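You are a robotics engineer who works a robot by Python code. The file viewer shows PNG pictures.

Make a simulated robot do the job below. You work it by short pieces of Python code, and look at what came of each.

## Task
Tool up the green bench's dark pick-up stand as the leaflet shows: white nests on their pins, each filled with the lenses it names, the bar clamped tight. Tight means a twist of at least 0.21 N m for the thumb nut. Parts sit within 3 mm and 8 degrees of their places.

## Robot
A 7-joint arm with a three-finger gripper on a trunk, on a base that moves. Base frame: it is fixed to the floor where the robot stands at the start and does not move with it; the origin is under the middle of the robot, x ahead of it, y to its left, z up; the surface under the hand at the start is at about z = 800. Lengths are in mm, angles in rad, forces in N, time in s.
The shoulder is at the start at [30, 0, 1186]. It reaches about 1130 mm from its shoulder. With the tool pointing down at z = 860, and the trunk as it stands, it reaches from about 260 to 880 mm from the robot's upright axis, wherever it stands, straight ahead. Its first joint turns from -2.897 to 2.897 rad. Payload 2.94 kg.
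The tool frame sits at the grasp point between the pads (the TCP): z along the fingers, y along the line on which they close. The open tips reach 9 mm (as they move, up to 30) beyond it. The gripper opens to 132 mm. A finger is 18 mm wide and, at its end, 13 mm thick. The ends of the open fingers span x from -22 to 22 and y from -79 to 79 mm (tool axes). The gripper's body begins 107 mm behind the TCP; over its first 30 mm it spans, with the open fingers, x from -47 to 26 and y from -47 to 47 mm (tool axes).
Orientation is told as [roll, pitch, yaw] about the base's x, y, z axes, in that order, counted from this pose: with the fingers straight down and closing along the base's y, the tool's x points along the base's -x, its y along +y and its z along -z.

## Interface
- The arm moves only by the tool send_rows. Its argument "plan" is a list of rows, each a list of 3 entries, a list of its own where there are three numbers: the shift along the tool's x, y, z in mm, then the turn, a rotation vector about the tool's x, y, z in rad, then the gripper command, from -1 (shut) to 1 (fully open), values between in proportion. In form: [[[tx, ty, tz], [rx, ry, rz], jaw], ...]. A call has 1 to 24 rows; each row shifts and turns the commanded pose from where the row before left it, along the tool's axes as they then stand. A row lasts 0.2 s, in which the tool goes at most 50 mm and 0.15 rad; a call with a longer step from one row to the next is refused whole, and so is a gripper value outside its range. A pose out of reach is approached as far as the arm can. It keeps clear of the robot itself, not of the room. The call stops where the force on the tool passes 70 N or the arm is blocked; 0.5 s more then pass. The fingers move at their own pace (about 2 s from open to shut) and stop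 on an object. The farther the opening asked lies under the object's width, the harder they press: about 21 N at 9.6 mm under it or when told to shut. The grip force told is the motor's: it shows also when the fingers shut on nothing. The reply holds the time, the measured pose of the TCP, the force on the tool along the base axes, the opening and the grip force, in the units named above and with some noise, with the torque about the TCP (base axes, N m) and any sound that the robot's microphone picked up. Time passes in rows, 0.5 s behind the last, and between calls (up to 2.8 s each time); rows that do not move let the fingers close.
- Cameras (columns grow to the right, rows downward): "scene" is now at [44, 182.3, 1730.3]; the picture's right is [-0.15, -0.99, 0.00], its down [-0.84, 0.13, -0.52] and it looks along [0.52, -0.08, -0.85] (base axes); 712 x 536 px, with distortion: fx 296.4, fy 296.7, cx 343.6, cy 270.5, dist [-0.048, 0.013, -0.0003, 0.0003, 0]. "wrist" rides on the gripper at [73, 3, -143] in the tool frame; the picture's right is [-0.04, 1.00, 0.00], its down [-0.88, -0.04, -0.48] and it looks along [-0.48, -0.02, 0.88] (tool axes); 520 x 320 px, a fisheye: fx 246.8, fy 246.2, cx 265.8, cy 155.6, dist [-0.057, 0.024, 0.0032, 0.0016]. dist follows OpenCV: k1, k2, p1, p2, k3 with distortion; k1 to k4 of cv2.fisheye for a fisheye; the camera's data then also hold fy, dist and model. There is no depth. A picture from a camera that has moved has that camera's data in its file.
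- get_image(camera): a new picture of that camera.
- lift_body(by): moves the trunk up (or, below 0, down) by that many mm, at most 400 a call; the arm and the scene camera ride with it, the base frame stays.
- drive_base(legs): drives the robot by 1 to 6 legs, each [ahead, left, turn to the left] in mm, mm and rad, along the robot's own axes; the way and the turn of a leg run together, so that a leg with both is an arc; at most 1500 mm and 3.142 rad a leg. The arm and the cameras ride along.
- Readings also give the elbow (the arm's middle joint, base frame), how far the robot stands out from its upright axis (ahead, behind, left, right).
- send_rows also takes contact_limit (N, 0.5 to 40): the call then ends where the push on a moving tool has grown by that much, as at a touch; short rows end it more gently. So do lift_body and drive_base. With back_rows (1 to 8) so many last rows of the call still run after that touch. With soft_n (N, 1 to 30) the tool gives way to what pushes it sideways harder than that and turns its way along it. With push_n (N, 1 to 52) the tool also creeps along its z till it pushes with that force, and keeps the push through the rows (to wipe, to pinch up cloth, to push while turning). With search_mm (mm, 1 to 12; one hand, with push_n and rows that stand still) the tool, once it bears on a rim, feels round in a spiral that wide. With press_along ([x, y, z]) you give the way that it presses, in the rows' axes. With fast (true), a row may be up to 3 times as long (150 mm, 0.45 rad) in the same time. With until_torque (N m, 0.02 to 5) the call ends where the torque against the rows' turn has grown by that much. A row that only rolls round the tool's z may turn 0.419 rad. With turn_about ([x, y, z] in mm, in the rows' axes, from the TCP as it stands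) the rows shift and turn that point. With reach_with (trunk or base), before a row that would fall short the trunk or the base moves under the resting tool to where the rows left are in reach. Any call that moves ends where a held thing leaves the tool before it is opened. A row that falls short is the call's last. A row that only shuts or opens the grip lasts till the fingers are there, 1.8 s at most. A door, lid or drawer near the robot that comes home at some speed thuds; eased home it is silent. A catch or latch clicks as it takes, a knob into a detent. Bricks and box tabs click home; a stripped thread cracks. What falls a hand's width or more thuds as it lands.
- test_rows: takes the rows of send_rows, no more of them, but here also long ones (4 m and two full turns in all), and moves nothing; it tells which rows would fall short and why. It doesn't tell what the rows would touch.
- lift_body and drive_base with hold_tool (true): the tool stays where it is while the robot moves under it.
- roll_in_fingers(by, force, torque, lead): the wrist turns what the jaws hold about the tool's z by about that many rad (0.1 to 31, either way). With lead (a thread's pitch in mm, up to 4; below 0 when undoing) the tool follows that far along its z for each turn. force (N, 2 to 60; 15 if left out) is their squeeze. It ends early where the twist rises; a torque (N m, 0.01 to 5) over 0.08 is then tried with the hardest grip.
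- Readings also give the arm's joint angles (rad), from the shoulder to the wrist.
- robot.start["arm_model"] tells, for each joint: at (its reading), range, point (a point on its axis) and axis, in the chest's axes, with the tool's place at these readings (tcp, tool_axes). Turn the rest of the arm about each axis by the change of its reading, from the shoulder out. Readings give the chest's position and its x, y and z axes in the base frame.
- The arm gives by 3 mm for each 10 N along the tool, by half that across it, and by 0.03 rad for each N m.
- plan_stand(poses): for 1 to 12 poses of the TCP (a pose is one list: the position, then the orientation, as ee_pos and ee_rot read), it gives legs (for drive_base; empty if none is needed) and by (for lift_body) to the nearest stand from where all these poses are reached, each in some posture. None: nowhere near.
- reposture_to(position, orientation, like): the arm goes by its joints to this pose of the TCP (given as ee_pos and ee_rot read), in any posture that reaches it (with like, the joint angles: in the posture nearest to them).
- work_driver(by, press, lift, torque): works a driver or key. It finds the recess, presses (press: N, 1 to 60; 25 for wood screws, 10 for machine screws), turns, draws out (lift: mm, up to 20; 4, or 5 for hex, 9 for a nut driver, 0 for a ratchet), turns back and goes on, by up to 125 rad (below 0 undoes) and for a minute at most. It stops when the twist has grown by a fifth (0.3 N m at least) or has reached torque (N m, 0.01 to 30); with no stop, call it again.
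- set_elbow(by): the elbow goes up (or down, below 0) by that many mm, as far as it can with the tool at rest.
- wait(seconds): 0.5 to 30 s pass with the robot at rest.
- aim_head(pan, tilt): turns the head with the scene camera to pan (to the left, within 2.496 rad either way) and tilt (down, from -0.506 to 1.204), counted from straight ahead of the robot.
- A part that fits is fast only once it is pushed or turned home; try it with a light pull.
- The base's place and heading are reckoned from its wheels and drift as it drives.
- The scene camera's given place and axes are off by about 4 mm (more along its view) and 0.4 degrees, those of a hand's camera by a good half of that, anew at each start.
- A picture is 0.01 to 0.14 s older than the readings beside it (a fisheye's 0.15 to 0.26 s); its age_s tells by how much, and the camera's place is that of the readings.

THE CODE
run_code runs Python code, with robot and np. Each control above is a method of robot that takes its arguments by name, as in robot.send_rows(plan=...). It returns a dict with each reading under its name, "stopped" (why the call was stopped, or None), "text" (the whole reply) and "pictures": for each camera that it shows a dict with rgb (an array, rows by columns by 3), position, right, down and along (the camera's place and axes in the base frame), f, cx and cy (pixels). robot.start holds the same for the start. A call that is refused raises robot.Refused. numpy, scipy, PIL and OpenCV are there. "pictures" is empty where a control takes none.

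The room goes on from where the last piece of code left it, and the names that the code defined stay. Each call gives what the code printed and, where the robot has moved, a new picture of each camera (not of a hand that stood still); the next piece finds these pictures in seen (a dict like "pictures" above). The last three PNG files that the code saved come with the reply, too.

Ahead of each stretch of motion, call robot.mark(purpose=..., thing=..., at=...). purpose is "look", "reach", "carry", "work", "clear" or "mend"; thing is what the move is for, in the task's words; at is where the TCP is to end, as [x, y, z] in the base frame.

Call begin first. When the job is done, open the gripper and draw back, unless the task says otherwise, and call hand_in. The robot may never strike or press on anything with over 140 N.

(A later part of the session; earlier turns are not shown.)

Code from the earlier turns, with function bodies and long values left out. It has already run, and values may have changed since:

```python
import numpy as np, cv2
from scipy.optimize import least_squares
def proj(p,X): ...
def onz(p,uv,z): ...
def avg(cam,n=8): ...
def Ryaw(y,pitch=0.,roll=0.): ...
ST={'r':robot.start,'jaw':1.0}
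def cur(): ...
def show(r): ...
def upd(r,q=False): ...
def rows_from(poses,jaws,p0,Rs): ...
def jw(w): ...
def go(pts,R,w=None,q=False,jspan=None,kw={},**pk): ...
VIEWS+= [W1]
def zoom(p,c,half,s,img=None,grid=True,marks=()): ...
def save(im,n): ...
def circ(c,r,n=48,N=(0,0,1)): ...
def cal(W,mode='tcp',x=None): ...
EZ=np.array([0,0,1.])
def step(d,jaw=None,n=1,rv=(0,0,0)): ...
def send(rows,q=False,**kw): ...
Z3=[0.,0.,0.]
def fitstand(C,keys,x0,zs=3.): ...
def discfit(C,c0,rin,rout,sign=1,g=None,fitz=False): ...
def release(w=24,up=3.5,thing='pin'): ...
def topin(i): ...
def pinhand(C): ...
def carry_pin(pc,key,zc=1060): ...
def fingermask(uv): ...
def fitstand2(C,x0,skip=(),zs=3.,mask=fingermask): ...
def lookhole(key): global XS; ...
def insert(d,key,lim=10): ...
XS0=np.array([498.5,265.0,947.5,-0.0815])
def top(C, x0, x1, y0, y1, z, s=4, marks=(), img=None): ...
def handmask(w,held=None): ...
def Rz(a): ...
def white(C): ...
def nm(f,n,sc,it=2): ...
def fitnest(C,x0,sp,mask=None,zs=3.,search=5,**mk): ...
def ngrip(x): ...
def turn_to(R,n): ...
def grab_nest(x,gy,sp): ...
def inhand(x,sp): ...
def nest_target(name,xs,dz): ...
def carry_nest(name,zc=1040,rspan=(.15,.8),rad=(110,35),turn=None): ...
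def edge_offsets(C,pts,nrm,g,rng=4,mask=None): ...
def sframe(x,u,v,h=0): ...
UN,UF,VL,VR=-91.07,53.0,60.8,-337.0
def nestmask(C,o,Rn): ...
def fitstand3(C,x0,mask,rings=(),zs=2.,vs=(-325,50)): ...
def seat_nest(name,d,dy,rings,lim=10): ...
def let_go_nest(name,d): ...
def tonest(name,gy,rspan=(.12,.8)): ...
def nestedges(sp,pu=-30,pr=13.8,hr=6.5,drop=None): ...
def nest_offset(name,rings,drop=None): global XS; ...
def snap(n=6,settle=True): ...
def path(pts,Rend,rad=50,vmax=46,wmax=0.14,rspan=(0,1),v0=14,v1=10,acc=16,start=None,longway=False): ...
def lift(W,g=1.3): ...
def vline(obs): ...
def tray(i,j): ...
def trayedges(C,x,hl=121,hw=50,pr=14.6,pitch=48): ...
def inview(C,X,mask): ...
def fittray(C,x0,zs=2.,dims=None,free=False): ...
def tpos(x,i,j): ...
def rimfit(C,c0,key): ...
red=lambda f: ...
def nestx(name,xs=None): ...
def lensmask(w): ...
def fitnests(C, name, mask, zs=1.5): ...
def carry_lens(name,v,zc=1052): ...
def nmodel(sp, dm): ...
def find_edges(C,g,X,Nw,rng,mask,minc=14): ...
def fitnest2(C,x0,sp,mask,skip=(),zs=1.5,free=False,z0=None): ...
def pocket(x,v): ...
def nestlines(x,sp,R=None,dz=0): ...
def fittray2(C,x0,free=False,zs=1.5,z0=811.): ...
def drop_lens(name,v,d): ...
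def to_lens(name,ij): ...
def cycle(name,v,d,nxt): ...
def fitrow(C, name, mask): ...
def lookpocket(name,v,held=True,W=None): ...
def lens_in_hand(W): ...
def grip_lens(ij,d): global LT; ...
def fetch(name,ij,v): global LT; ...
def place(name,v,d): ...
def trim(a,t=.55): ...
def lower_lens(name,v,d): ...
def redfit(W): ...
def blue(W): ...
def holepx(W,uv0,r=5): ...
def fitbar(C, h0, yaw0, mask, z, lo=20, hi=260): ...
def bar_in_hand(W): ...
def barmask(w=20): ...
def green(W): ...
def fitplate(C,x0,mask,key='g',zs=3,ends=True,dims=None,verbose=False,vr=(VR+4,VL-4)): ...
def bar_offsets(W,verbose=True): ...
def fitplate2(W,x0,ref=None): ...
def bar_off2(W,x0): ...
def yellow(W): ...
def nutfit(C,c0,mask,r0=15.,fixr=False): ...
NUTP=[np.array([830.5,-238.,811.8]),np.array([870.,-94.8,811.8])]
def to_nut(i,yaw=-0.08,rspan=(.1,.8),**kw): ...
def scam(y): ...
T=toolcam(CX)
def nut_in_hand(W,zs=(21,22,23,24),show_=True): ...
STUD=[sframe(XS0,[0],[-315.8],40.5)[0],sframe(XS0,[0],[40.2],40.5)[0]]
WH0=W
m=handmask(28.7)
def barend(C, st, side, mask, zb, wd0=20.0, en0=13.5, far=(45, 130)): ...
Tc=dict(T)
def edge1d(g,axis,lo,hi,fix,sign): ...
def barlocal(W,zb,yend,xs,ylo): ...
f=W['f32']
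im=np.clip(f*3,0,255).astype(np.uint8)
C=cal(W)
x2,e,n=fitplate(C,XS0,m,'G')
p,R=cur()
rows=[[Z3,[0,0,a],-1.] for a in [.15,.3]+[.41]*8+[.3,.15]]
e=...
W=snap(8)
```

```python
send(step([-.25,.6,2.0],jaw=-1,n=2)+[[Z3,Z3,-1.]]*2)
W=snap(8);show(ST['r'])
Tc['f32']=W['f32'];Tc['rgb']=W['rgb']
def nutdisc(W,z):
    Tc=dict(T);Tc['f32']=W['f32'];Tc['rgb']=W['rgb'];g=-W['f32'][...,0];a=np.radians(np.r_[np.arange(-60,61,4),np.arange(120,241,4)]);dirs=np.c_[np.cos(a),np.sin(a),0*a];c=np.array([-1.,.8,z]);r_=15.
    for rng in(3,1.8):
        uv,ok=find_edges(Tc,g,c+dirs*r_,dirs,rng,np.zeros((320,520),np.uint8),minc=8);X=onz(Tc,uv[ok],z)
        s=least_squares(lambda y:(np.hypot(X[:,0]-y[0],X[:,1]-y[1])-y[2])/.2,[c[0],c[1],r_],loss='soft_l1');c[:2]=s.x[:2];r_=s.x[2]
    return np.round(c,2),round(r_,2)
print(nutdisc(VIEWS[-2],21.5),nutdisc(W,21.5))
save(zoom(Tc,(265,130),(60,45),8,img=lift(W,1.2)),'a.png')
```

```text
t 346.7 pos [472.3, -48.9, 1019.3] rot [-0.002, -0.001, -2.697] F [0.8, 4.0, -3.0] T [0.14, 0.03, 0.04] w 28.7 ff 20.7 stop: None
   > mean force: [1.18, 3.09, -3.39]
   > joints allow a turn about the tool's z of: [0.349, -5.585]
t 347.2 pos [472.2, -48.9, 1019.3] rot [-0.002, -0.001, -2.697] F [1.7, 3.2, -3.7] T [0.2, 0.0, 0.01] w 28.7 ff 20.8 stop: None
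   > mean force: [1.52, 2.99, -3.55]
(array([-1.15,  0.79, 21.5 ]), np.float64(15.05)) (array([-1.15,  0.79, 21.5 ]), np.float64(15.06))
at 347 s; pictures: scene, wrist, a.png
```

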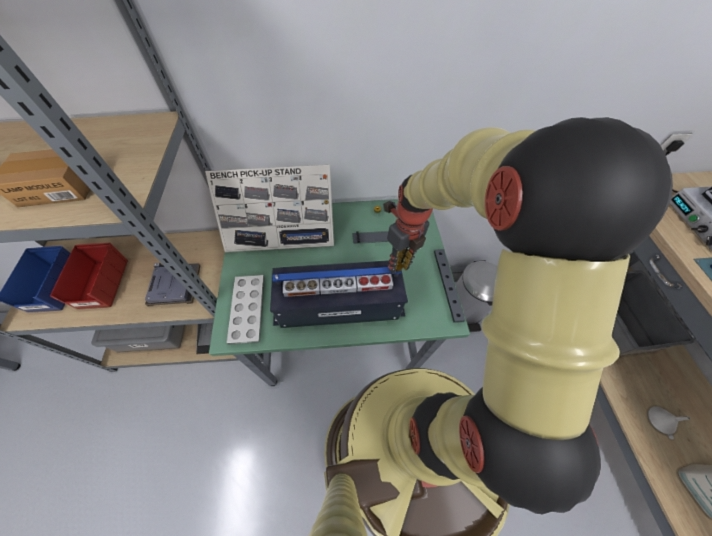

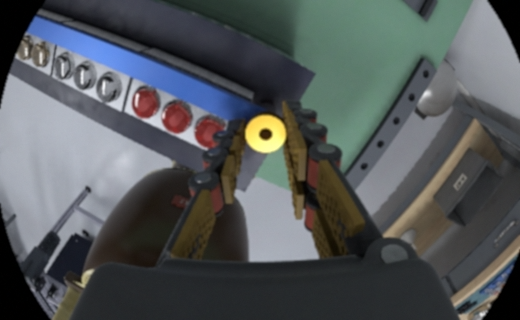

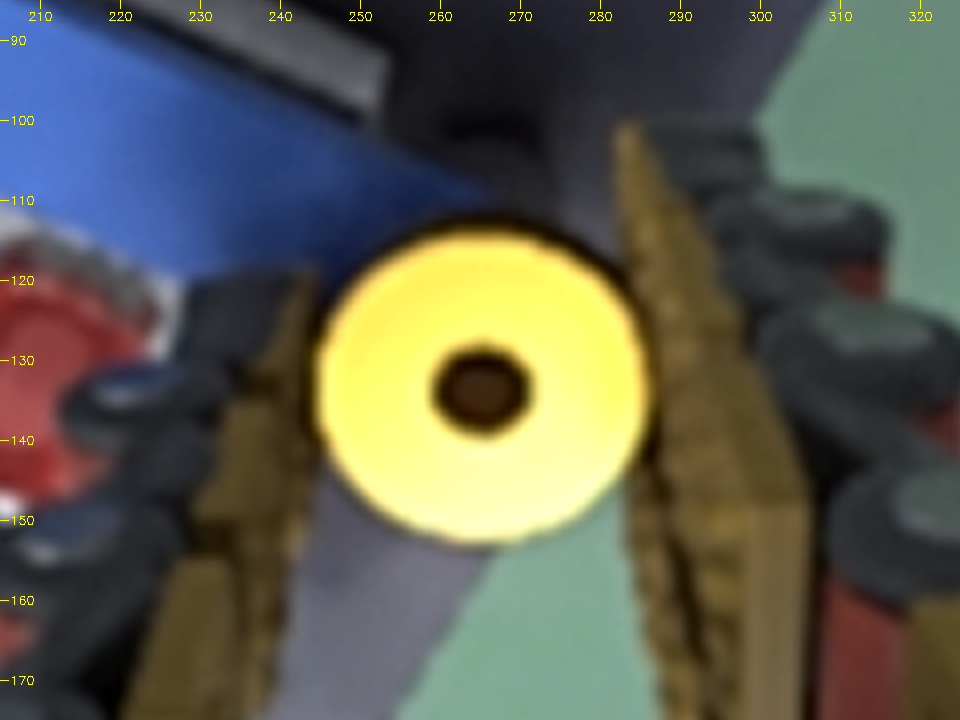

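```python
j=jw(38)
rows=[[Z3,Z3,j]]+[[Z3,[0,0,-a],j] for a in [.2,.4,.41,.41,.41,.37]]+[[[0,0,-.6],[0,0,-.14],j]]
send(rows)
W=snap(10);WR1=W;show(ST['r'])
def nuttool(W,zs=(22,24,26)):
    Tc=dict(T);Tc['f32']=W['f32'];Tc['rgb']=W['rgb'];mm=handmask(W['width']);o=[]
    for z in zs:
        q=nutfit(Tc,[-.6,.5,z],mm);o.append(q);print(z,np.round(q[0],2),round(q[1],2),round(q[2],2),q[3])
    return Tc,o
Tc,o=nuttool(W)
save(zoom(Tc,(265,130),(60,45),8,img=lift(W,1.2),marks=[proj(T,circ(o[1][0],o[1][1]))]),'a.png')
```

```text
t 350.7 pos [474.3, -51.6, 1021.5] rot [0.0, 0.0, -0.355] F [-0.6, 0.2, 0.2] T [-0.02, -0.02, 0.01] w 37.5 ff 0.1 stop: None
   > joints allow a turn about the tool's z of: [2.618, -3.142]
t 351.2 pos [474.2, -50.1, 1022.0] rot [-0.003, -0.001, -0.353] F [-0.1, 0.2, 0.0] T [-0.04, -0.02, 0.01] w 37.5 ff 0.2 stop: None
   > mean force: [-0.1, -0.14, -0.09]
22 [ 1.6   1.29 22.  ] 15.02 0.24 52
24 [ 0.77  1.25 24.  ] 15.21 0.25 52
26 [-0.13  1.15 26.  ] 15.33 0.25 54
at 351 s; pictures: scene, wrist, a.png
```

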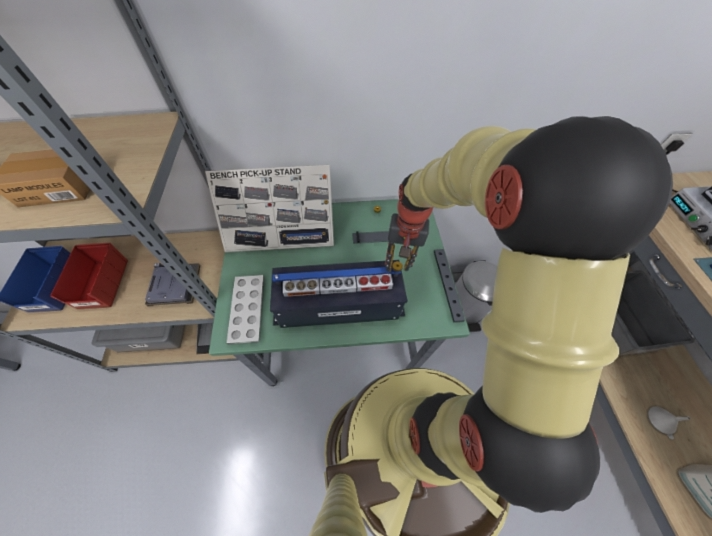

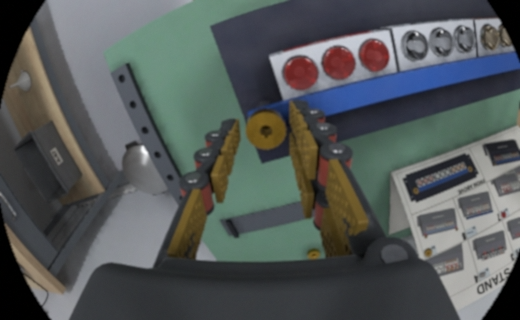

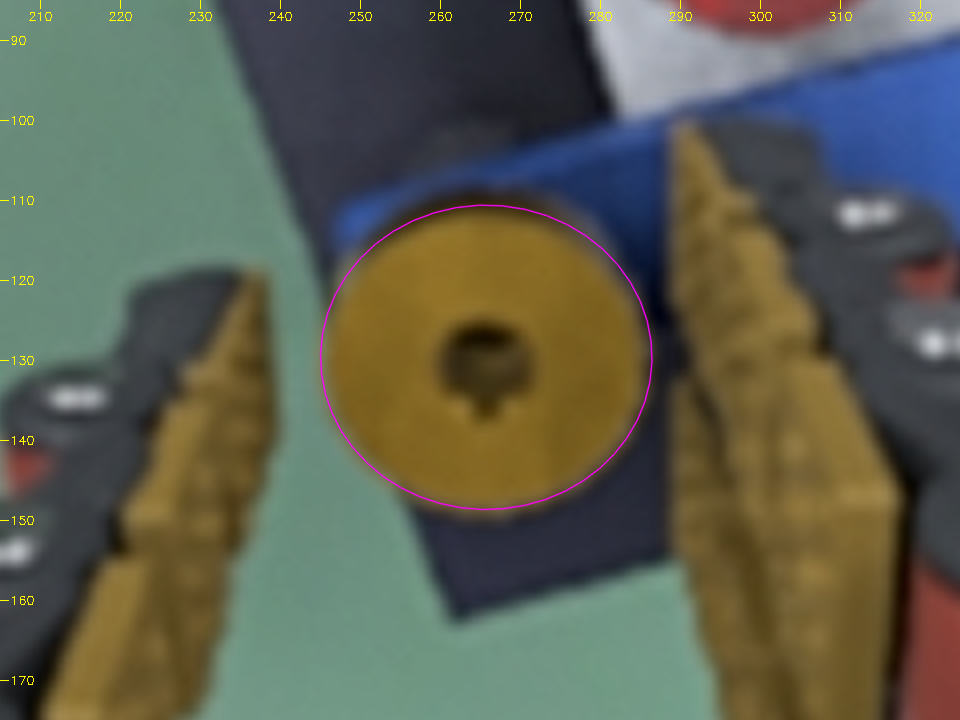

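```python
send([[[.6,.2,0],Z3,jw(33)]],q=True)
r=robot.roll_in_fingers(by=12.5,lead=1.25,torque=0.28);upd(r)
ST['jaw']=jw(r['width'])
W=snap(10);WR2=W;show(ST['r'])
Tc,o=nuttool(W)
save(zoom(Tc,(265,130),(60,45),8,img=lift(W,1.2),marks=[proj(T,circ(o[1][0],o[1][1]))]),'a.png')
```

```text
t 397.7 pos [472.3, -52.2, 1017.8] rot [-0.006, -0.009, -0.297] F [-0.2, 0.0, -0.2] T [0.01, 0.0, 0.01] w 42.3 ff 0.0 stop: None
   > mean force: [-0.17, -0.21, -0.26]
   > fingers rolled: 12.497
   > strokes: 6
t 398.2 pos [472.3, -52.2, 1017.8] rot [-0.006, -0.009, -0.297] F [-0.5, 0.7, 0.2] T [-0.02, 0.0, -0.01] w 42.3 ff 0.1 stop: None
   > mean force: [0.52, -0.06, 0.09]
22 [ 0.06  1.09 22.  ] 14.93 0.21 60
24 [-0.79  1.05 24.  ] 15.11 0.22 60
26 [-1.65  1.01 26.  ] 15.29 0.22 60
at 398 s; pictures: scene, wrist, a.png
```

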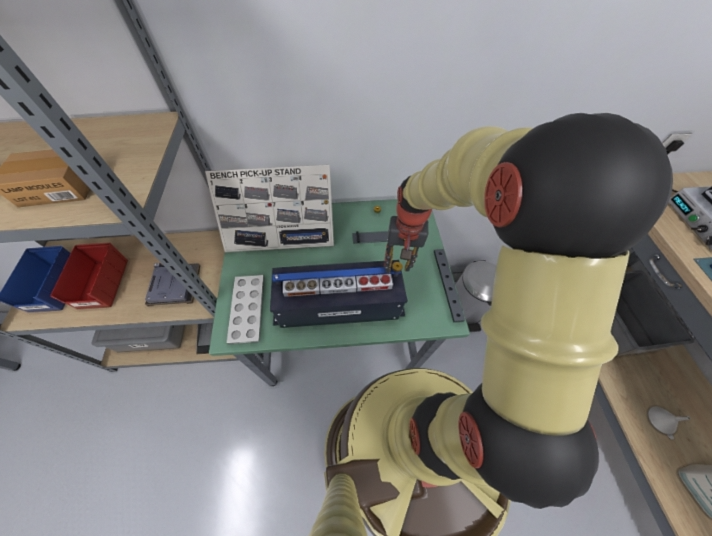

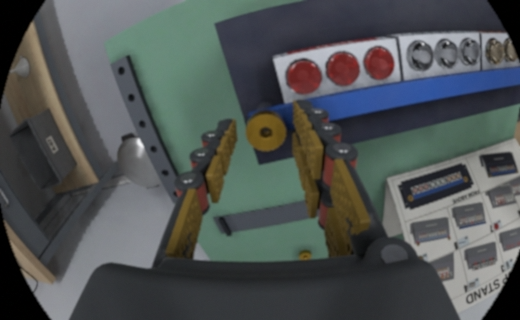

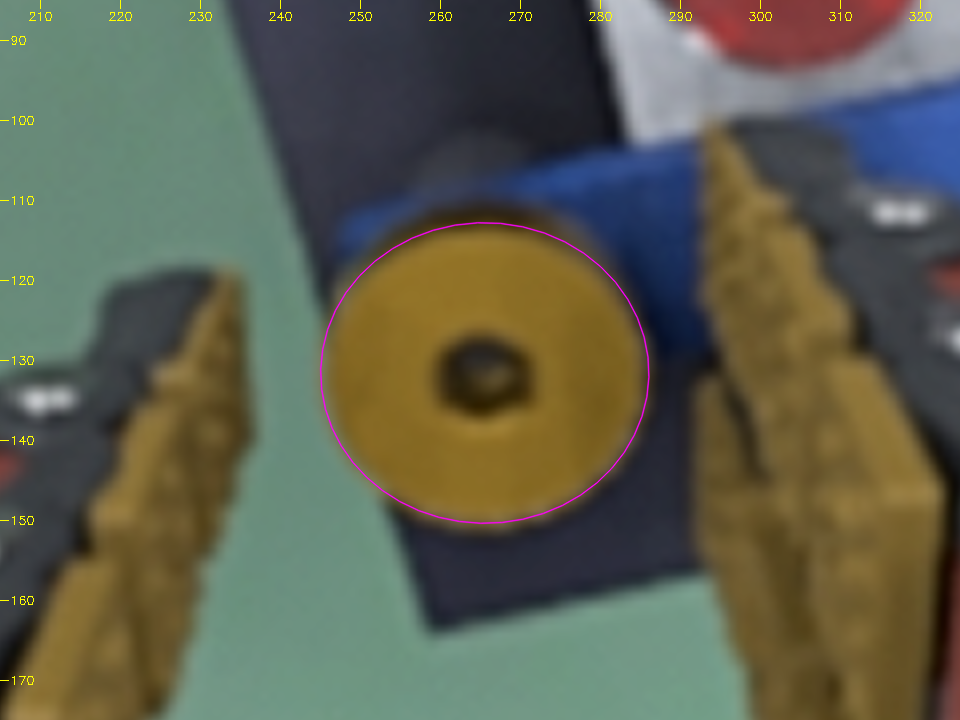

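```python
for W in (WR1,WR2):
    C=cal(W);mm=handmask(W['width']);xx,e,n=fitplate(C,XS0,mm,'g');p,R=W['tcp']
    print(np.round(xx-XS0,2),round(e,2),n,'TCP h',round(p[2]-xx[2],2))
    sx=sframe(xx,[0],[-315.8],0)[0]
    for h in (45,47,49,51):
        q=nutfit(C,[sx[0],sx[1],xx[2]+h],mm);print('   h',h,np.round((q[0]-sx)@Rz(xx[3]),2),round(q[1],2))
```

```text
[1.06 0.13 0.18 0.  ] 0.08 [19, 67, 39, 0] TCP h 74.32
   h 45 [ 2.09  0.16 45.  ] 15.69
   h 47 [ 1.28  0.43 47.  ] 15.51
   h 49 [ 0.49  0.7  49.  ] 15.33
   h 51 [-0.32  0.97 51.  ] 15.16
[ 0.12 -2.32 -0.86  0.  ] 0.08 [20, 64, 39, 0] TCP h 71.16
   h 45 [ 1.42  0.21 45.  ] 15.33
   h 47 [ 0.57  0.45 47.  ] 15.15
   h 49 [-0.27  0.69 49.  ] 14.97
   h 51 [-1.12  0.93 51.  ] 14.79
at 398 s; pictures: none, as the robot has not moved
```

```python
r=robot.roll_in_fingers(by=31,lead=1.2,torque=0.30);upd(r)
ST['jaw']=jw(r['width'])
W=snap(10);WR3=W;show(ST['r'])
def nutheight(W,v,hs=(41,43,45,47)):
    C=cal(W);mm=handmask(W['width']);xx,e,n=fitplate(C,XS0,mm,'g');p,R=W['tcp']
    print(np.round(xx-XS0,2),round(e,2),n,'TCP h',round(p[2]-xx[2],2))
    sx=sframe(xx,[0],[v],0)[0]
    for h in hs:
        q=nutfit(C,[sx[0],sx[1],xx[2]+h],mm);print('   h',h,np.round((q[0]-sx)@Rz(xx[3]),2),round(q[1],2),'tool',np.round(R.T@(q[0]-p),2))
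nutheight(W,-315.8)
save(zoom(cal(W),(265,130),(60,45),8,img=lift(W,1.2)),'a.png')
```

```text
t 444.5 pos [472.1, -49.0, 1014.7] rot [-0.01, 0.003, -0.792] F [0.0, 0.8, -1.0] T [0.04, 0.01, 0.02] w 43.2 ff 0.0 stop: the twist at the wrist rose to the torque asked for
   > mean force: [-0.33, 0.31, 0.37]
   > fingers rolled: 10.402
   > strokes: 6
   > stopped: the twist at the wrist rose to the torque asked for
t 445.0 pos [472.1, -49.0, 1014.7] rot [-0.01, 0.003, -0.792] F [-0.2, 0.3, -1.1] T [-0.03, 0.01, -0.02] w 43.2 ff 0.0 stop: None
   > mean force: [0.03, -0.12, 0.12]
[ 0.89 -1.2  -0.64  0.  ] 0.05 [24, 72, 33, 0] TCP h 67.84
   h 41 [ 1.76 -1.23 41.  ] 15.21 tool [-4.98  0.47 26.82]
   h 43 [ 1.14 -0.61 43.  ] 15.03 tool [-4.09  0.51 24.83]
   h 45 [ 0.51  0.02 45.  ] 14.85 tool [-3.2   0.56 22.83]
   h 47 [-0.12  0.65 47.  ] 14.67 tool [-2.31  0.6  20.83]
at 445 s; pictures: scene, wrist, a.png
```

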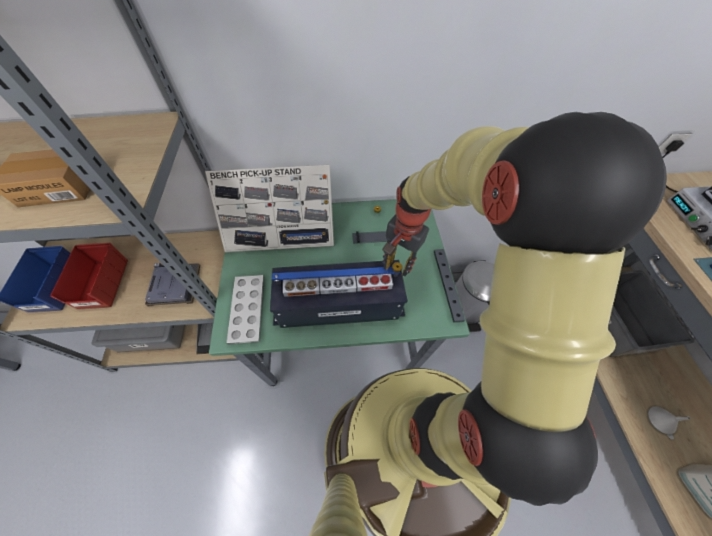

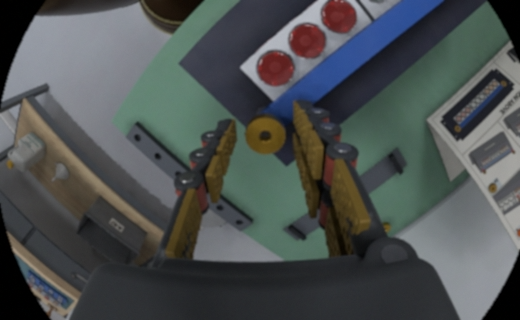

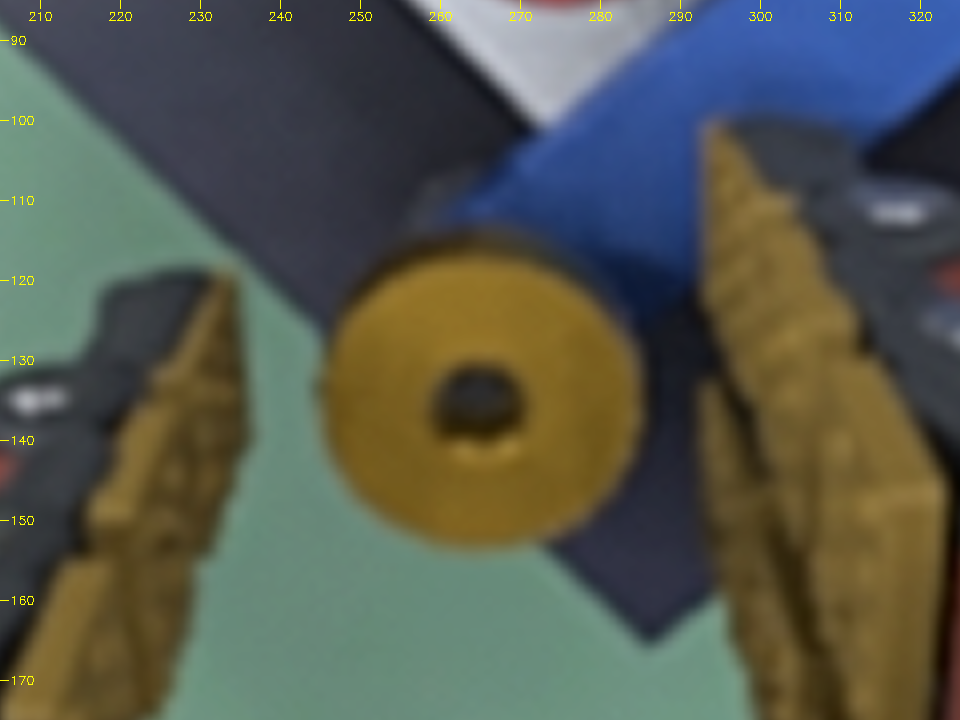

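```python
S=avg('scene',16)
save(zoom(S,(340,275),(75,25),9),'s.png')
W=avg('wrist',24);W['tcp']=cur();W['width']=ST['r']['width']
C=cal(W);mm=handmask(W['width']);xx,e,n=fitplate(C,XS0,mm,'g')
# bar edges against its height
g=blue(C);R=Rz(xx[3])
for h in (24.8,31,33):
    out=[]
    for u,sg in((-10,1.),(10,-1.)):
        vv=np.arange(-296,-120,3.);P=sframe(xx,0*vv+u-.3,vv,h);uv,ok=find_edges(C,g,P,np.tile(R@[sg,0,0],(len(vv),1)),5,mm)
        X=(onz(C,uv[ok],xx[2]+h)-xx[:3])@R;out.append(np.round(X[::5,:2].T,1))
    print(h);print(out[0]);print(out[1])
save(zoom(C,(300,85),(110,80),5,img=lift(W,1.4)),'a.png')
```

```text
24.8
[[ -10.5  -10.1   -9.7   -9.7   -9.5   -9.4   -9.2   -9.4   -9.1]
 [-296.  -281.  -266.  -251.  -236.  -221.  -206.  -191.  -176. ]]
[[  12.2   12.3   12.5   12.6   12.7   12.9   13.    13.1   13.3]
 [-266.  -251.  -236.  -221.  -206.  -191.  -176.  -161.  -146. ]]
31
[[ -12.   -11.4  -11.2  -11.   -10.8  -10.9  -10.6  -10.5  -10.4]
 [-296.  -278.  -263.  -248.  -233.  -218.  -203.  -188.  -173. ]]
[[  10.1   10.2   10.4   10.5   10.6   10.7   10.8   11.    11.2]
 [-266.  -251.  -236.  -221.  -206.  -191.  -176.  -161.  -146. ]]
33
[[ -12.5  -11.8  -11.6  -11.4  -11.2  -11.3  -11.1  -11.   -10.9]
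 [-296.  -278.  -263.  -248.  -233.  -218.  -203.  -188.  -173. ]]
[[   9.4    9.5    9.7    9.8   10.    10.1   10.2   10.3   10.5]
 [-266.  -251.  -236.  -221.  -206.  -191.  -176.  -161.  -146. ]]
at 445 s; pictures: s.png, a.png
```

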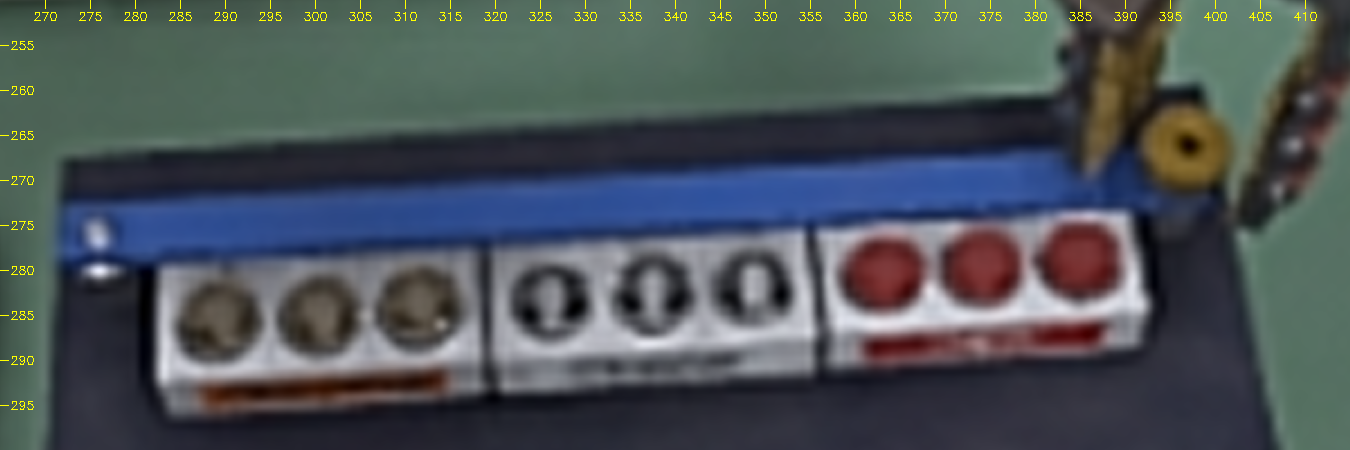

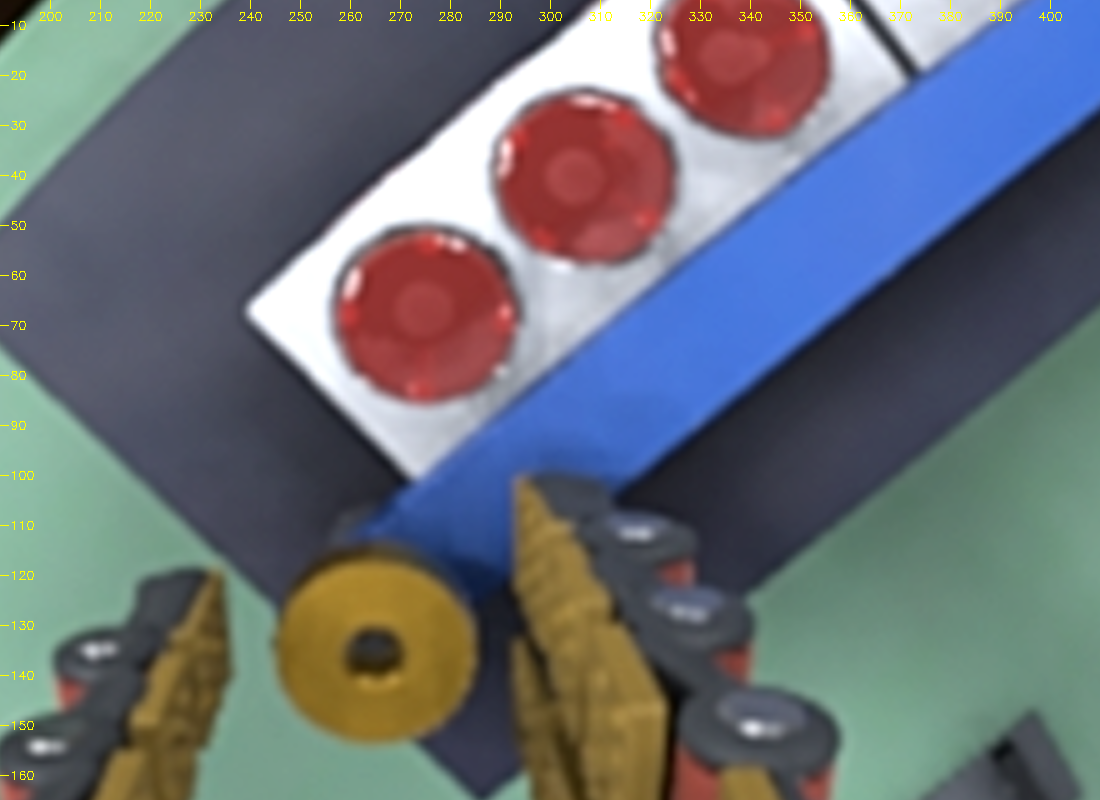

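```python
for Wq in (WR1,WR2,WR3):
    C=cal(Wq);mm=handmask(Wq['width']);xx,e,n=fitplate(C,XS0,mm,'g');g=blue(C);R=Rz(xx[3]);print('yaw',xx[3])
    for u,sg,h in((-10,1.,24.8),(10,-1.,32.8)):
        vv=np.arange(-280,30,3.);P=sframe(xx,0*vv+u-.3,vv,h);uv,ok=find_edges(C,g,P,np.tile(R@[sg,0,0],(len(vv),1)),5,mm)
        X=(onz(C,uv[ok],xx[2]+h)-xx[:3])@R;print(np.round(X[::5,:2].T,1))
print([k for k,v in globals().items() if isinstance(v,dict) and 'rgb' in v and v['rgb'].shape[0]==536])
```

```text
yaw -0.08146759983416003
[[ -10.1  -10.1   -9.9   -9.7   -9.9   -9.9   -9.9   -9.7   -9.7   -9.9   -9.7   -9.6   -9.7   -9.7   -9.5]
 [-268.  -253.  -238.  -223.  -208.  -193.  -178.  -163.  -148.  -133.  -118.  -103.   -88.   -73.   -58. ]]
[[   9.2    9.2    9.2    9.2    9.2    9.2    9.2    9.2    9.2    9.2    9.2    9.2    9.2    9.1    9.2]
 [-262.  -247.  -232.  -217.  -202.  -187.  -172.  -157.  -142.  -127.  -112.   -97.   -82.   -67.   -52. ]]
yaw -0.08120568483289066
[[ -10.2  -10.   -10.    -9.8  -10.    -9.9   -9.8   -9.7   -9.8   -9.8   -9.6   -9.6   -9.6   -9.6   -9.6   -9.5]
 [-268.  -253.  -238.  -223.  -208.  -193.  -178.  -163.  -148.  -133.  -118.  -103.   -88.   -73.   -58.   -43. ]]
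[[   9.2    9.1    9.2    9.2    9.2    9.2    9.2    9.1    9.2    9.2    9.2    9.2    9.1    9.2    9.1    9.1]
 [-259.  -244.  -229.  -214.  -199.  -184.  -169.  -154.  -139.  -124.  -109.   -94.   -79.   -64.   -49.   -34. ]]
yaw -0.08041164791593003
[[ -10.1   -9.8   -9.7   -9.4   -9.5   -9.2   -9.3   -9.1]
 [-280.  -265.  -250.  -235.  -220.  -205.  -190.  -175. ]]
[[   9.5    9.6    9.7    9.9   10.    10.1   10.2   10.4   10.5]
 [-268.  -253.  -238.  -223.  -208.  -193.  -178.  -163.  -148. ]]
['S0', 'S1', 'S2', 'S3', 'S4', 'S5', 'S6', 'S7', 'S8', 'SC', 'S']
at 445 s; pictures: none, as the robot has not moved
```

```python
for k in ['S6','S7','S8','SC','S']:
    v=globals()[k];print(k,v.get('r',{}).get('time'),np.round(v['position'],1))
S=avg('scene',40)
def pr(S):
    g=blue(S);out=[]
    for xq in (284,300,320,340,360,378):
        y0=272-(xq-275)*5.5/105
        a=edge1d(g,1,y0-3,y0+3,[xq-1,xq,xq+1],1);b=edge1d(g,1,y0+3.5,y0+10,[xq-1,xq,xq+1],-1)
        A=(onz(S,np.array([xq,a]),XS0[2]+32.8)-XS0[:3])@Rz(XS0[3]);B=(onz(S,np.array([xq,b]),XS0[2]+24.8)-XS0[:3])@Rz(XS0[3])
        e=edge1d(green(S),1,y0-8,y0-2,[xq-1,xq,xq+1],-1);E=(onz(S,np.array([xq,e]),XS0[2])-XS0[:3])@Rz(XS0[3])
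        out.append([A[1],A[0],B[0],E[0],A[0]-E[0]+UF,B[0]-E[0]+UF])
    print(np.round(out,1))
pr(S)
save(zoom(S,(282,278),(18,14),28),'s.png')
import glob,os;print(sorted(glob.glob('*.png')))
```

```text
S6 None [  45.   182.  1730.7]
S7 None [  44.9  181.9 1730.7]
S8 None [  50.9  177.6 1731. ]
SC None [  49.7  174.4 1730.4]
S None [  44.5  180.5 1730.9]
[[  21.8   19.8    0.9   59.6   13.2   -5.7]
 [ -25.6   19.4   -0.4   59.8   12.6   -7.2]
 [ -85.    19.     0.6   60.3   11.7   -6.7]
 [-144.5   18.3    0.3   61.    10.3   -7.7]
 [-204.3   18.1   -1.4   60.7   10.4   -9. ]
 [-258.5   18.3   -1.9   60.9   10.4   -9.8]]
['a.png', 'b.png', 'c.png', 's.png', 'w.png']
at 445 s; pictures: s.png
```

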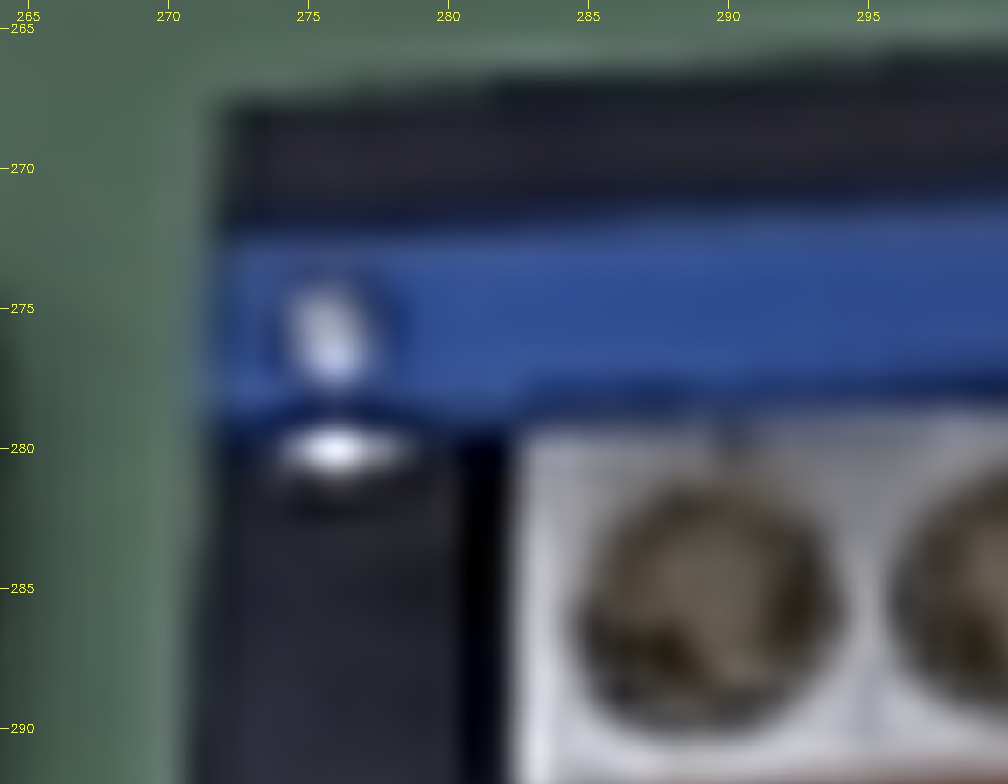

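```python
p,R=cur()
robot.mark(purpose='mend',thing='thumb nut',at=p.tolist())
send([[[-1.8,0,0],Z3,jw(35)],[Z3,Z3,-1.]])
assert 26<ST['r']['width']<31 and ST['r']['finger_force']>15
send([[Z3,[0,0,-a],-1.] for a in [.08,.15,.25,.35,.38,.35,.25,.12]])
S=avg('scene',30);pr(S)
save(zoom(S,(282,278),(18,14),28),'s.png')
W=snap(12);WR4=W;show(ST['r'])
C=cal(W);mm=handmask(W['width']);xx,e,n=fitplate(C,XS0,mm,'G');g=blue(C);R=Rz(xx[3]);print('yaw',xx[3],e,n)
for u,sg,h in((-10,1.,32.8),(10,-1.,32.8)):
    vv=np.arange(-280,30,3.);P=sframe(xx,0*vv+u-.3,vv,h);uv,ok=find_edges(C,g,P,np.tile(R@[sg,0,0],(len(vv),1)),5,mm)
    X=(onz(C,uv[ok],xx[2]+h)-xx[:3])@R;print(np.round(X[::5,:2].T,1))
```

```text
t 445.9 pos [472.5, -50.9, 1014.7] rot [-0.011, 0.004, -0.792] F [-0.4, -0.3, -0.2] T [-0.04, -0.09, 0.06] w 27.5 ff 21.1 stop: None
   > joints allow a turn about the tool's z of: [2.269, -3.665]
t 447.9 pos [473.5, -49.4, 1015.6] rot [-0.001, 0.007, 1.139] F [-1.0, -2.3, 1.9] T [-0.04, -0.02, -0.06] w 27.7 ff 21.2 stop: None
   > joints allow a turn about the tool's z of: [4.189, -1.745]
[[  21.3   16.9   -1.6   59.5   10.4   -8.1]
 [ -26.    17.    -2.6   59.6   10.4   -9.2]
 [ -85.3   16.8   -1.3   60.4    9.4   -8.6]
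 [-144.9   17.3   -0.5   60.7    9.6   -8.2]
 [-204.7   17.1   -2.8   60.7    9.4  -10.5]
 [-259.    17.8   -1.9   61.     9.8   -9.9]]
t 448.4 pos [473.5, -49.4, 1015.6] rot [-0.001, 0.007, 1.139] F [-2.0, -2.5, 1.3] T [-0.04, -0.01, 0.03] w 27.7 ff 20.4 stop: None
   > mean force: [-0.91, -2.24, 1.33]
yaw -0.07871463142093277 0.11206485587639037 [58, 42, 8, 0]
Traceback (most recent call last):
  File "code126", line 13, in <module>
    X=(onz(C,uv[ok],xx[2]+h)-xx[:3])@R;print(np.round(X[::5,:2].T,1))
       ~~~^^^^^^^^^^^^^^^^^^
  File "code2", line 28, in onz
    d=ray(p,uv); o=p['position']
  File "code2", line 13, in ray
    n=n.reshape(-1,2); d=np.c_[n,np.ones(len(n))]@Rc(p).T
      ^^^^^^^^^
AttributeError: 'NoneType' object has no attribute 'reshape'
at 448 s; pictures: scene, wrist, s.png
```

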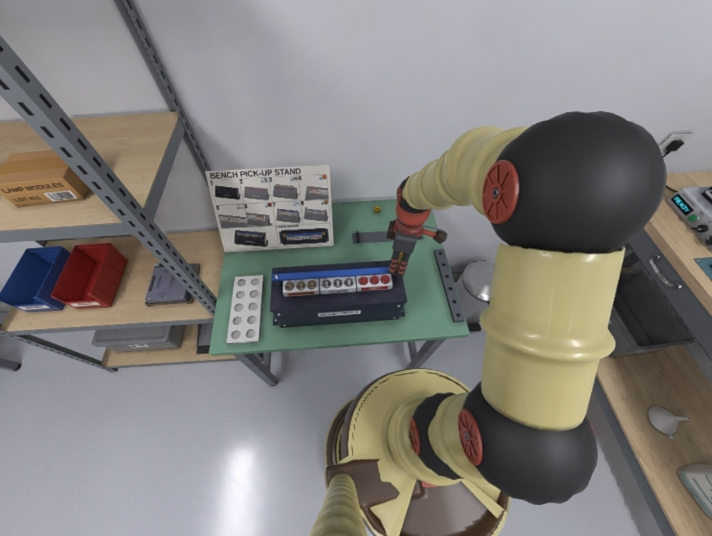

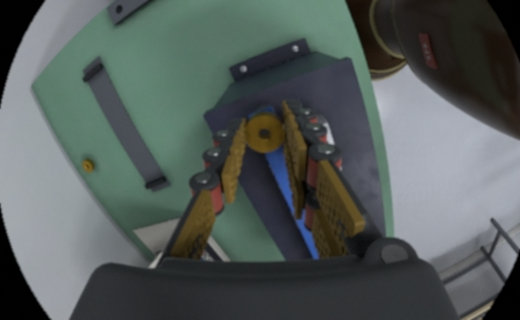

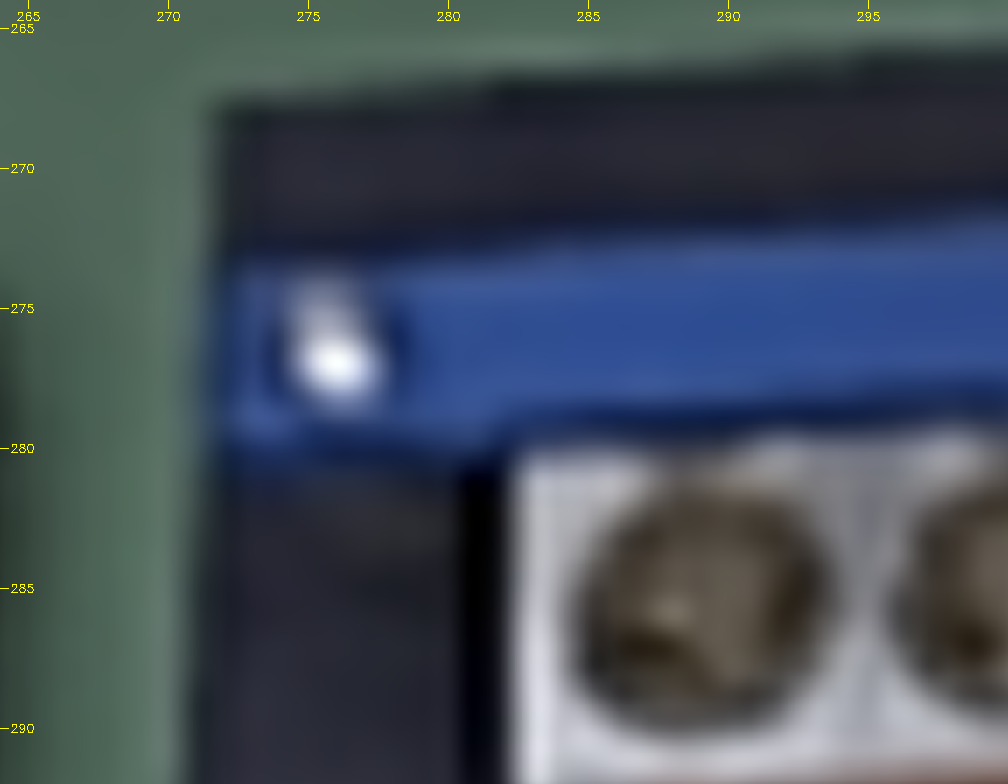

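```python
p,R=cur()
robot.mark(purpose='clear',thing='thumb nut',at=[p[0],p[1],1052])
send([[Z3,Z3,jw(44)]])
assert ST['r']['width']>40 and ST['r']['finger_force']<3
print(NUTP)
NUTP[1]=np.array([870.3,-93.3,811.5])
WN2=to_nut(1)
```

```text
t 449.1 pos [473.1, -49.6, 1015.3] rot [0.007, 0.012, 1.139] F [-0.3, -0.1, -0.1] T [-0.03, -0.01, 0.01] w 44.3 ff 0.1 stop: None
   > mean force: [-0.32, -1.12, 0.51]
   > joints allow a turn about the tool's z of: [4.189, -1.745]
[array([ 831.3, -235.5,  811.5]), array([870. , -94.8, 811.8])]
t 453.5 pos [871.1, -91.4, 865.1] rot [0.006, -0.004, -0.078] F [-0.1, -0.8, 0.0] T [0.0, -0.01, -0.03] w 44.3 ff 0.0 stop: None
   > joints allow a turn about the tool's z of: [2.967, -2.967]
(array([871.  , -93.49, 809.  ]), np.float64(15.073299183496136), np.float64(0.11225655968362602), np.int64(60))
(array([869.94, -93.33, 812.  ]), np.float64(14.846266569498159), np.float64(0.11224610884527664), np.int64(60))
(array([868.87, -93.16, 815.  ]), np.float64(14.619285950603237), np.float64(0.11222979157757962), np.int64(60))
at 454 s; pictures: scene, wrist, a.png
```

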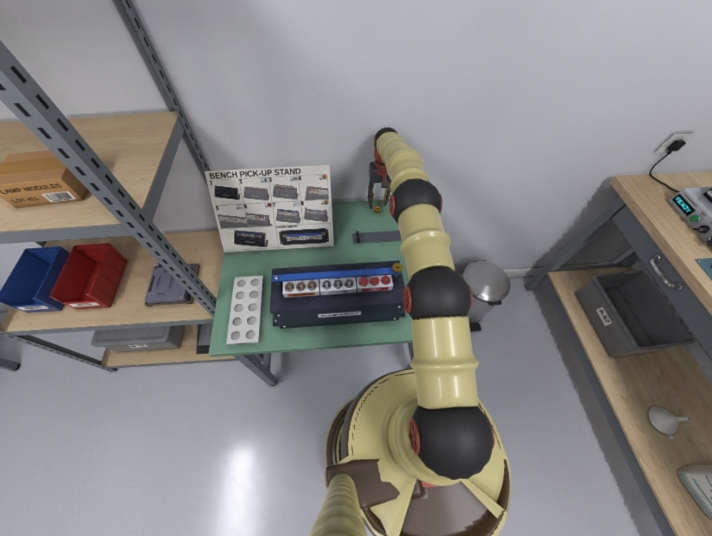

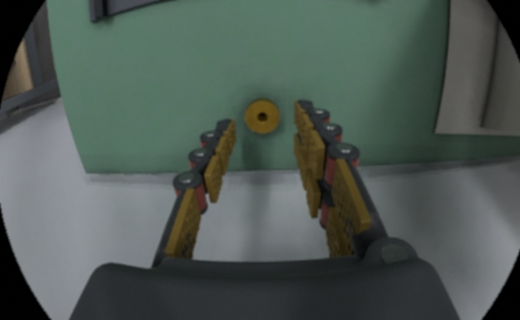

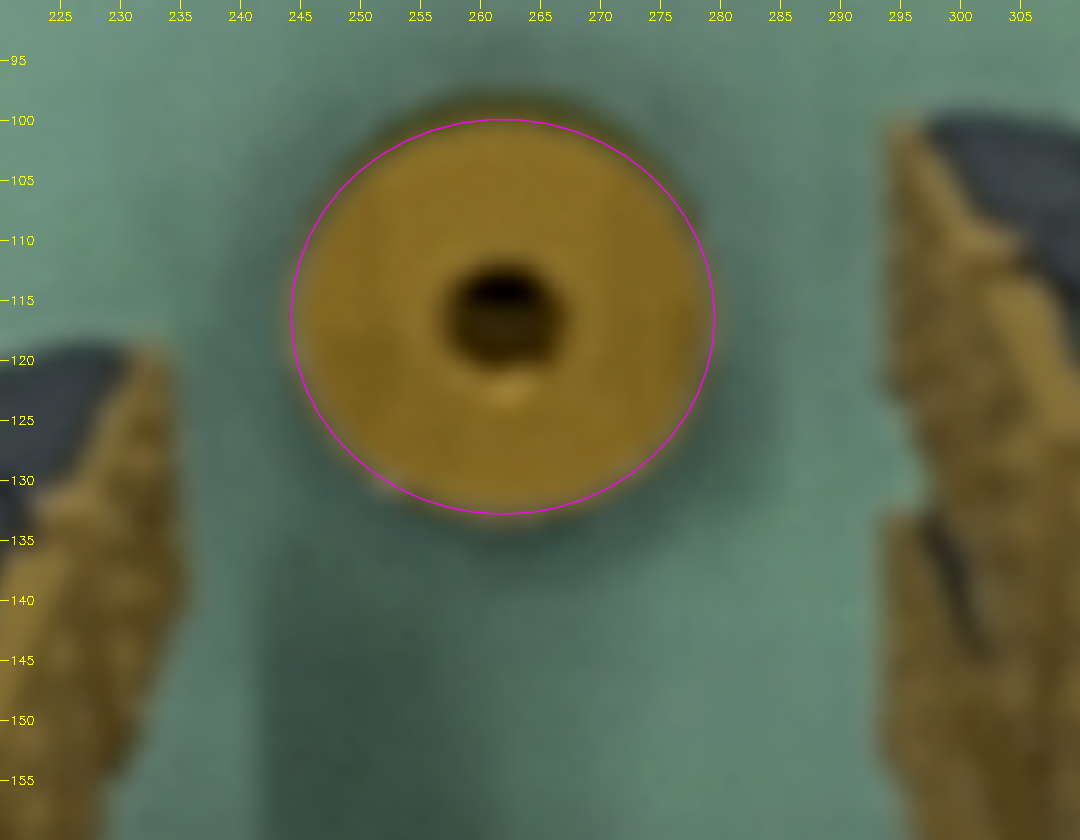

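```python
p,R=cur();print(p)
C=cal(WN2);q=nutfit(C,[870.1,-93.4,811.3],handmask(WN2['width']))
d=q[0]-R@np.array([-.6,.85,22.8])-p;print(d)
d[0]=d[0]+.3;d[1]=trim(d[1],.3)
rows=step([d[0]*.5,d[1]*.5,-6],jaw=jw(44))+step([d[0]*.5,d[1]*.5,-9],jaw=jw(44))+step([0,0,-9],jaw=jw(44))+step([0,0,d[2]+24],jaw=jw(40))
r=send(rows,contact_limit=6)
assert r['stopped'] is None
W=snap(6);Tc,o=nuttool(W,(21,23,25));print(cur()[0])
c=o[1][0]
if abs(c[0]+.6)<2.2 and abs(c[1]-.85)<2.5 and abs(o[1][1]-15.08)<.2:
    send([[Z3,Z3,-1.]])
    WG1=snap(8);show(ST['r']);o=nut_in_hand(WG1);W=WG1
save(zoom(cal(W),(265,135),(60,45),8,img=lift(W,1.3)),'a.png')
```

```text
[871.  -91.7 865. ]
[ -1.58  -2.59 -30.91]
t 456.0 pos [868.5, -96.2, 831.7] rot [0.003, -0.008, -0.079] F [-0.5, -0.8, 0.2] T [-0.03, 0.01, -0.02] w 40.4 ff 0.1 stop: None
   > joints allow a turn about the tool's z of: [2.967, -2.967]
21 [-0.76  2.11 21.  ] 14.96 0.06 53
23 [-1.63  2.08 23.  ] 15.14 0.06 53
25 [-2.5   2.06 25.  ] 15.32 0.06 53
[868.5 -96.2 831.8]
t 457.4 pos [868.2, -96.6, 831.6] rot [0.003, -0.008, -0.079] F [1.0, -0.5, 0.7] T [0.0, 0.02, 0.02] w 27.9 ff 20.7 stop: None
   > mean force: [0.0, -0.2, -0.18]
   > joints allow a turn about the tool's z of: [2.967, -2.967]
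t 457.9 pos [868.1, -96.6, 831.6] rot [0.003, -0.008, -0.079] F [-0.3, -0.8, 0.0] T [-0.02, 0.0, -0.01] w 27.9 ff 20.6 stop: None
   > mean force: [0.66, 0.38, -0.22]
21 [-0.2   0.81 21.  ] 15.05 50 0.056
22 [-0.64  0.78 22.  ] 15.14 50 0.056
23 [-1.07  0.76 23.  ] 15.23 50 0.057
24 [-1.5   0.74 24.  ] 15.32 50 0.058
at 458 s; pictures: scene, wrist, a.png
```

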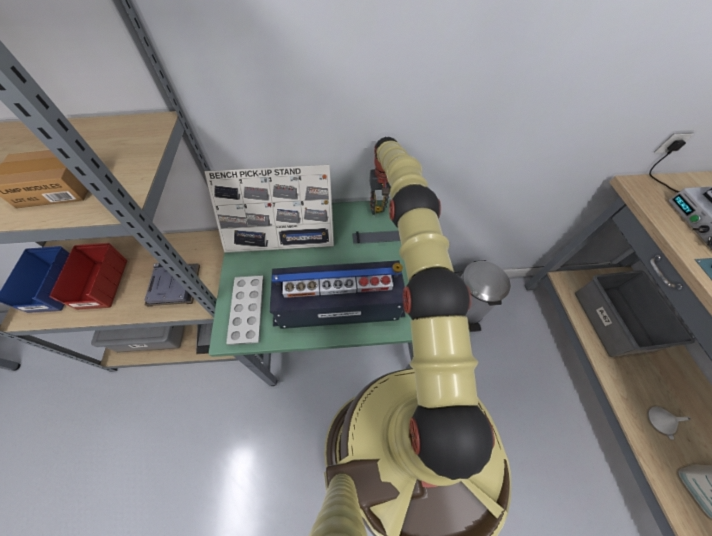

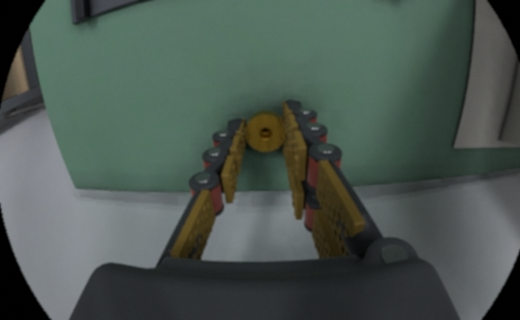

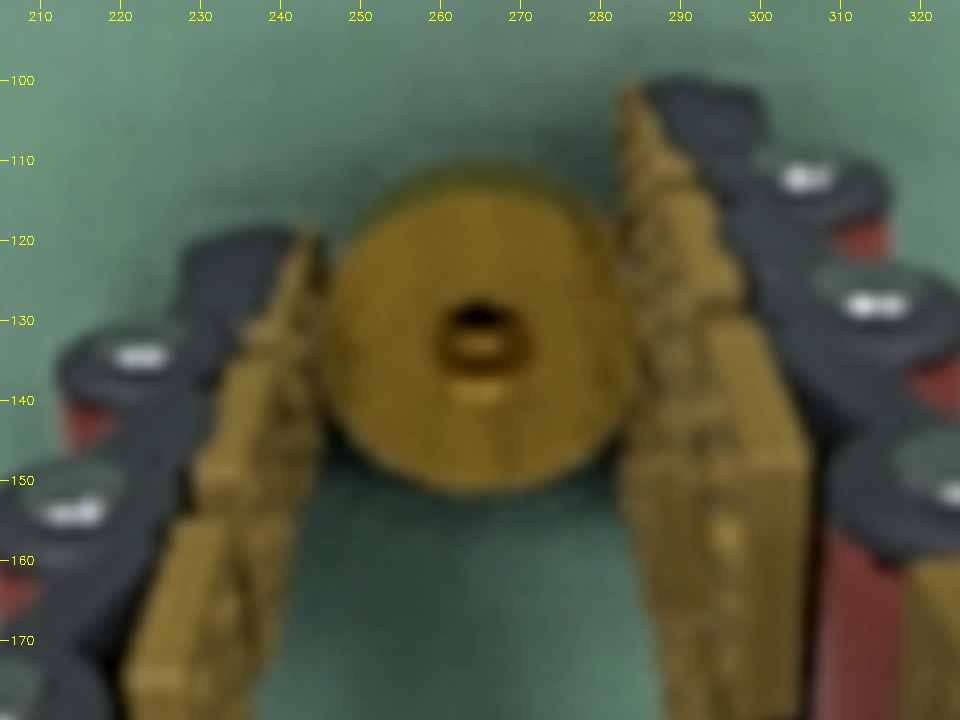

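```python
NH=np.array([-.3,.8,33.0])
p=cur()[0];Rg=Ryaw(1.489);t=STUD[1]-Rg@NH+EZ*60
robot.mark(purpose='carry',thing='thumb nut',at=(t-EZ*60).tolist())
pts=[[p[0],p[1],915],[670,5,1085],[t[0]+15,t[1]-28,1102],t]
ps=path(pts,Rg,rad=[45,130,25],rspan=(.12,.9),v0=7,v1=6,acc=14)
tx=robot.test_rows(plan=rows_from(ps,[-1.]*len(ps),*cur()))['text'];print(len(ps),tx)
assert ST['jaw']==-1 and 'every row' in tx
r=go(pts,Rg,rad=[45,130,25],rspan=(.12,.9),v0=7,v1=6,acc=14)
W=snap(16);WL0=W;C=cal(W);print(cur()[0])
m=handmask(28.);cv2.circle(m,(265,131),23,1,-1)
xl,e,n=fitplate(C,XS0,m,'G');print(xl-XS0,e,n)
save(zoom(C,(265,115),(40,45),11,img=lift(W,1.3),marks=[proj(C,circ(STUD[1],4))]),'a.png')
```

```text
19 every row is in reach
t 462.2 pos [504.0, 305.5, 1084.5] rot [0.003, -0.005, 1.486] F [0.5, -0.8, -0.5] T [0.01, -0.02, 0.01] w 27.9 ff 20.8 stop: None
   > joints allow a turn about the tool's z of: [3.84, -2.094]
[ 503.9  305.4 1084.9]
[-0.43  0.82  1.24  0.  ] 0.08578995969703485 [42, 28, 0, 22]
at 463 s; pictures: scene, wrist, a.png
```

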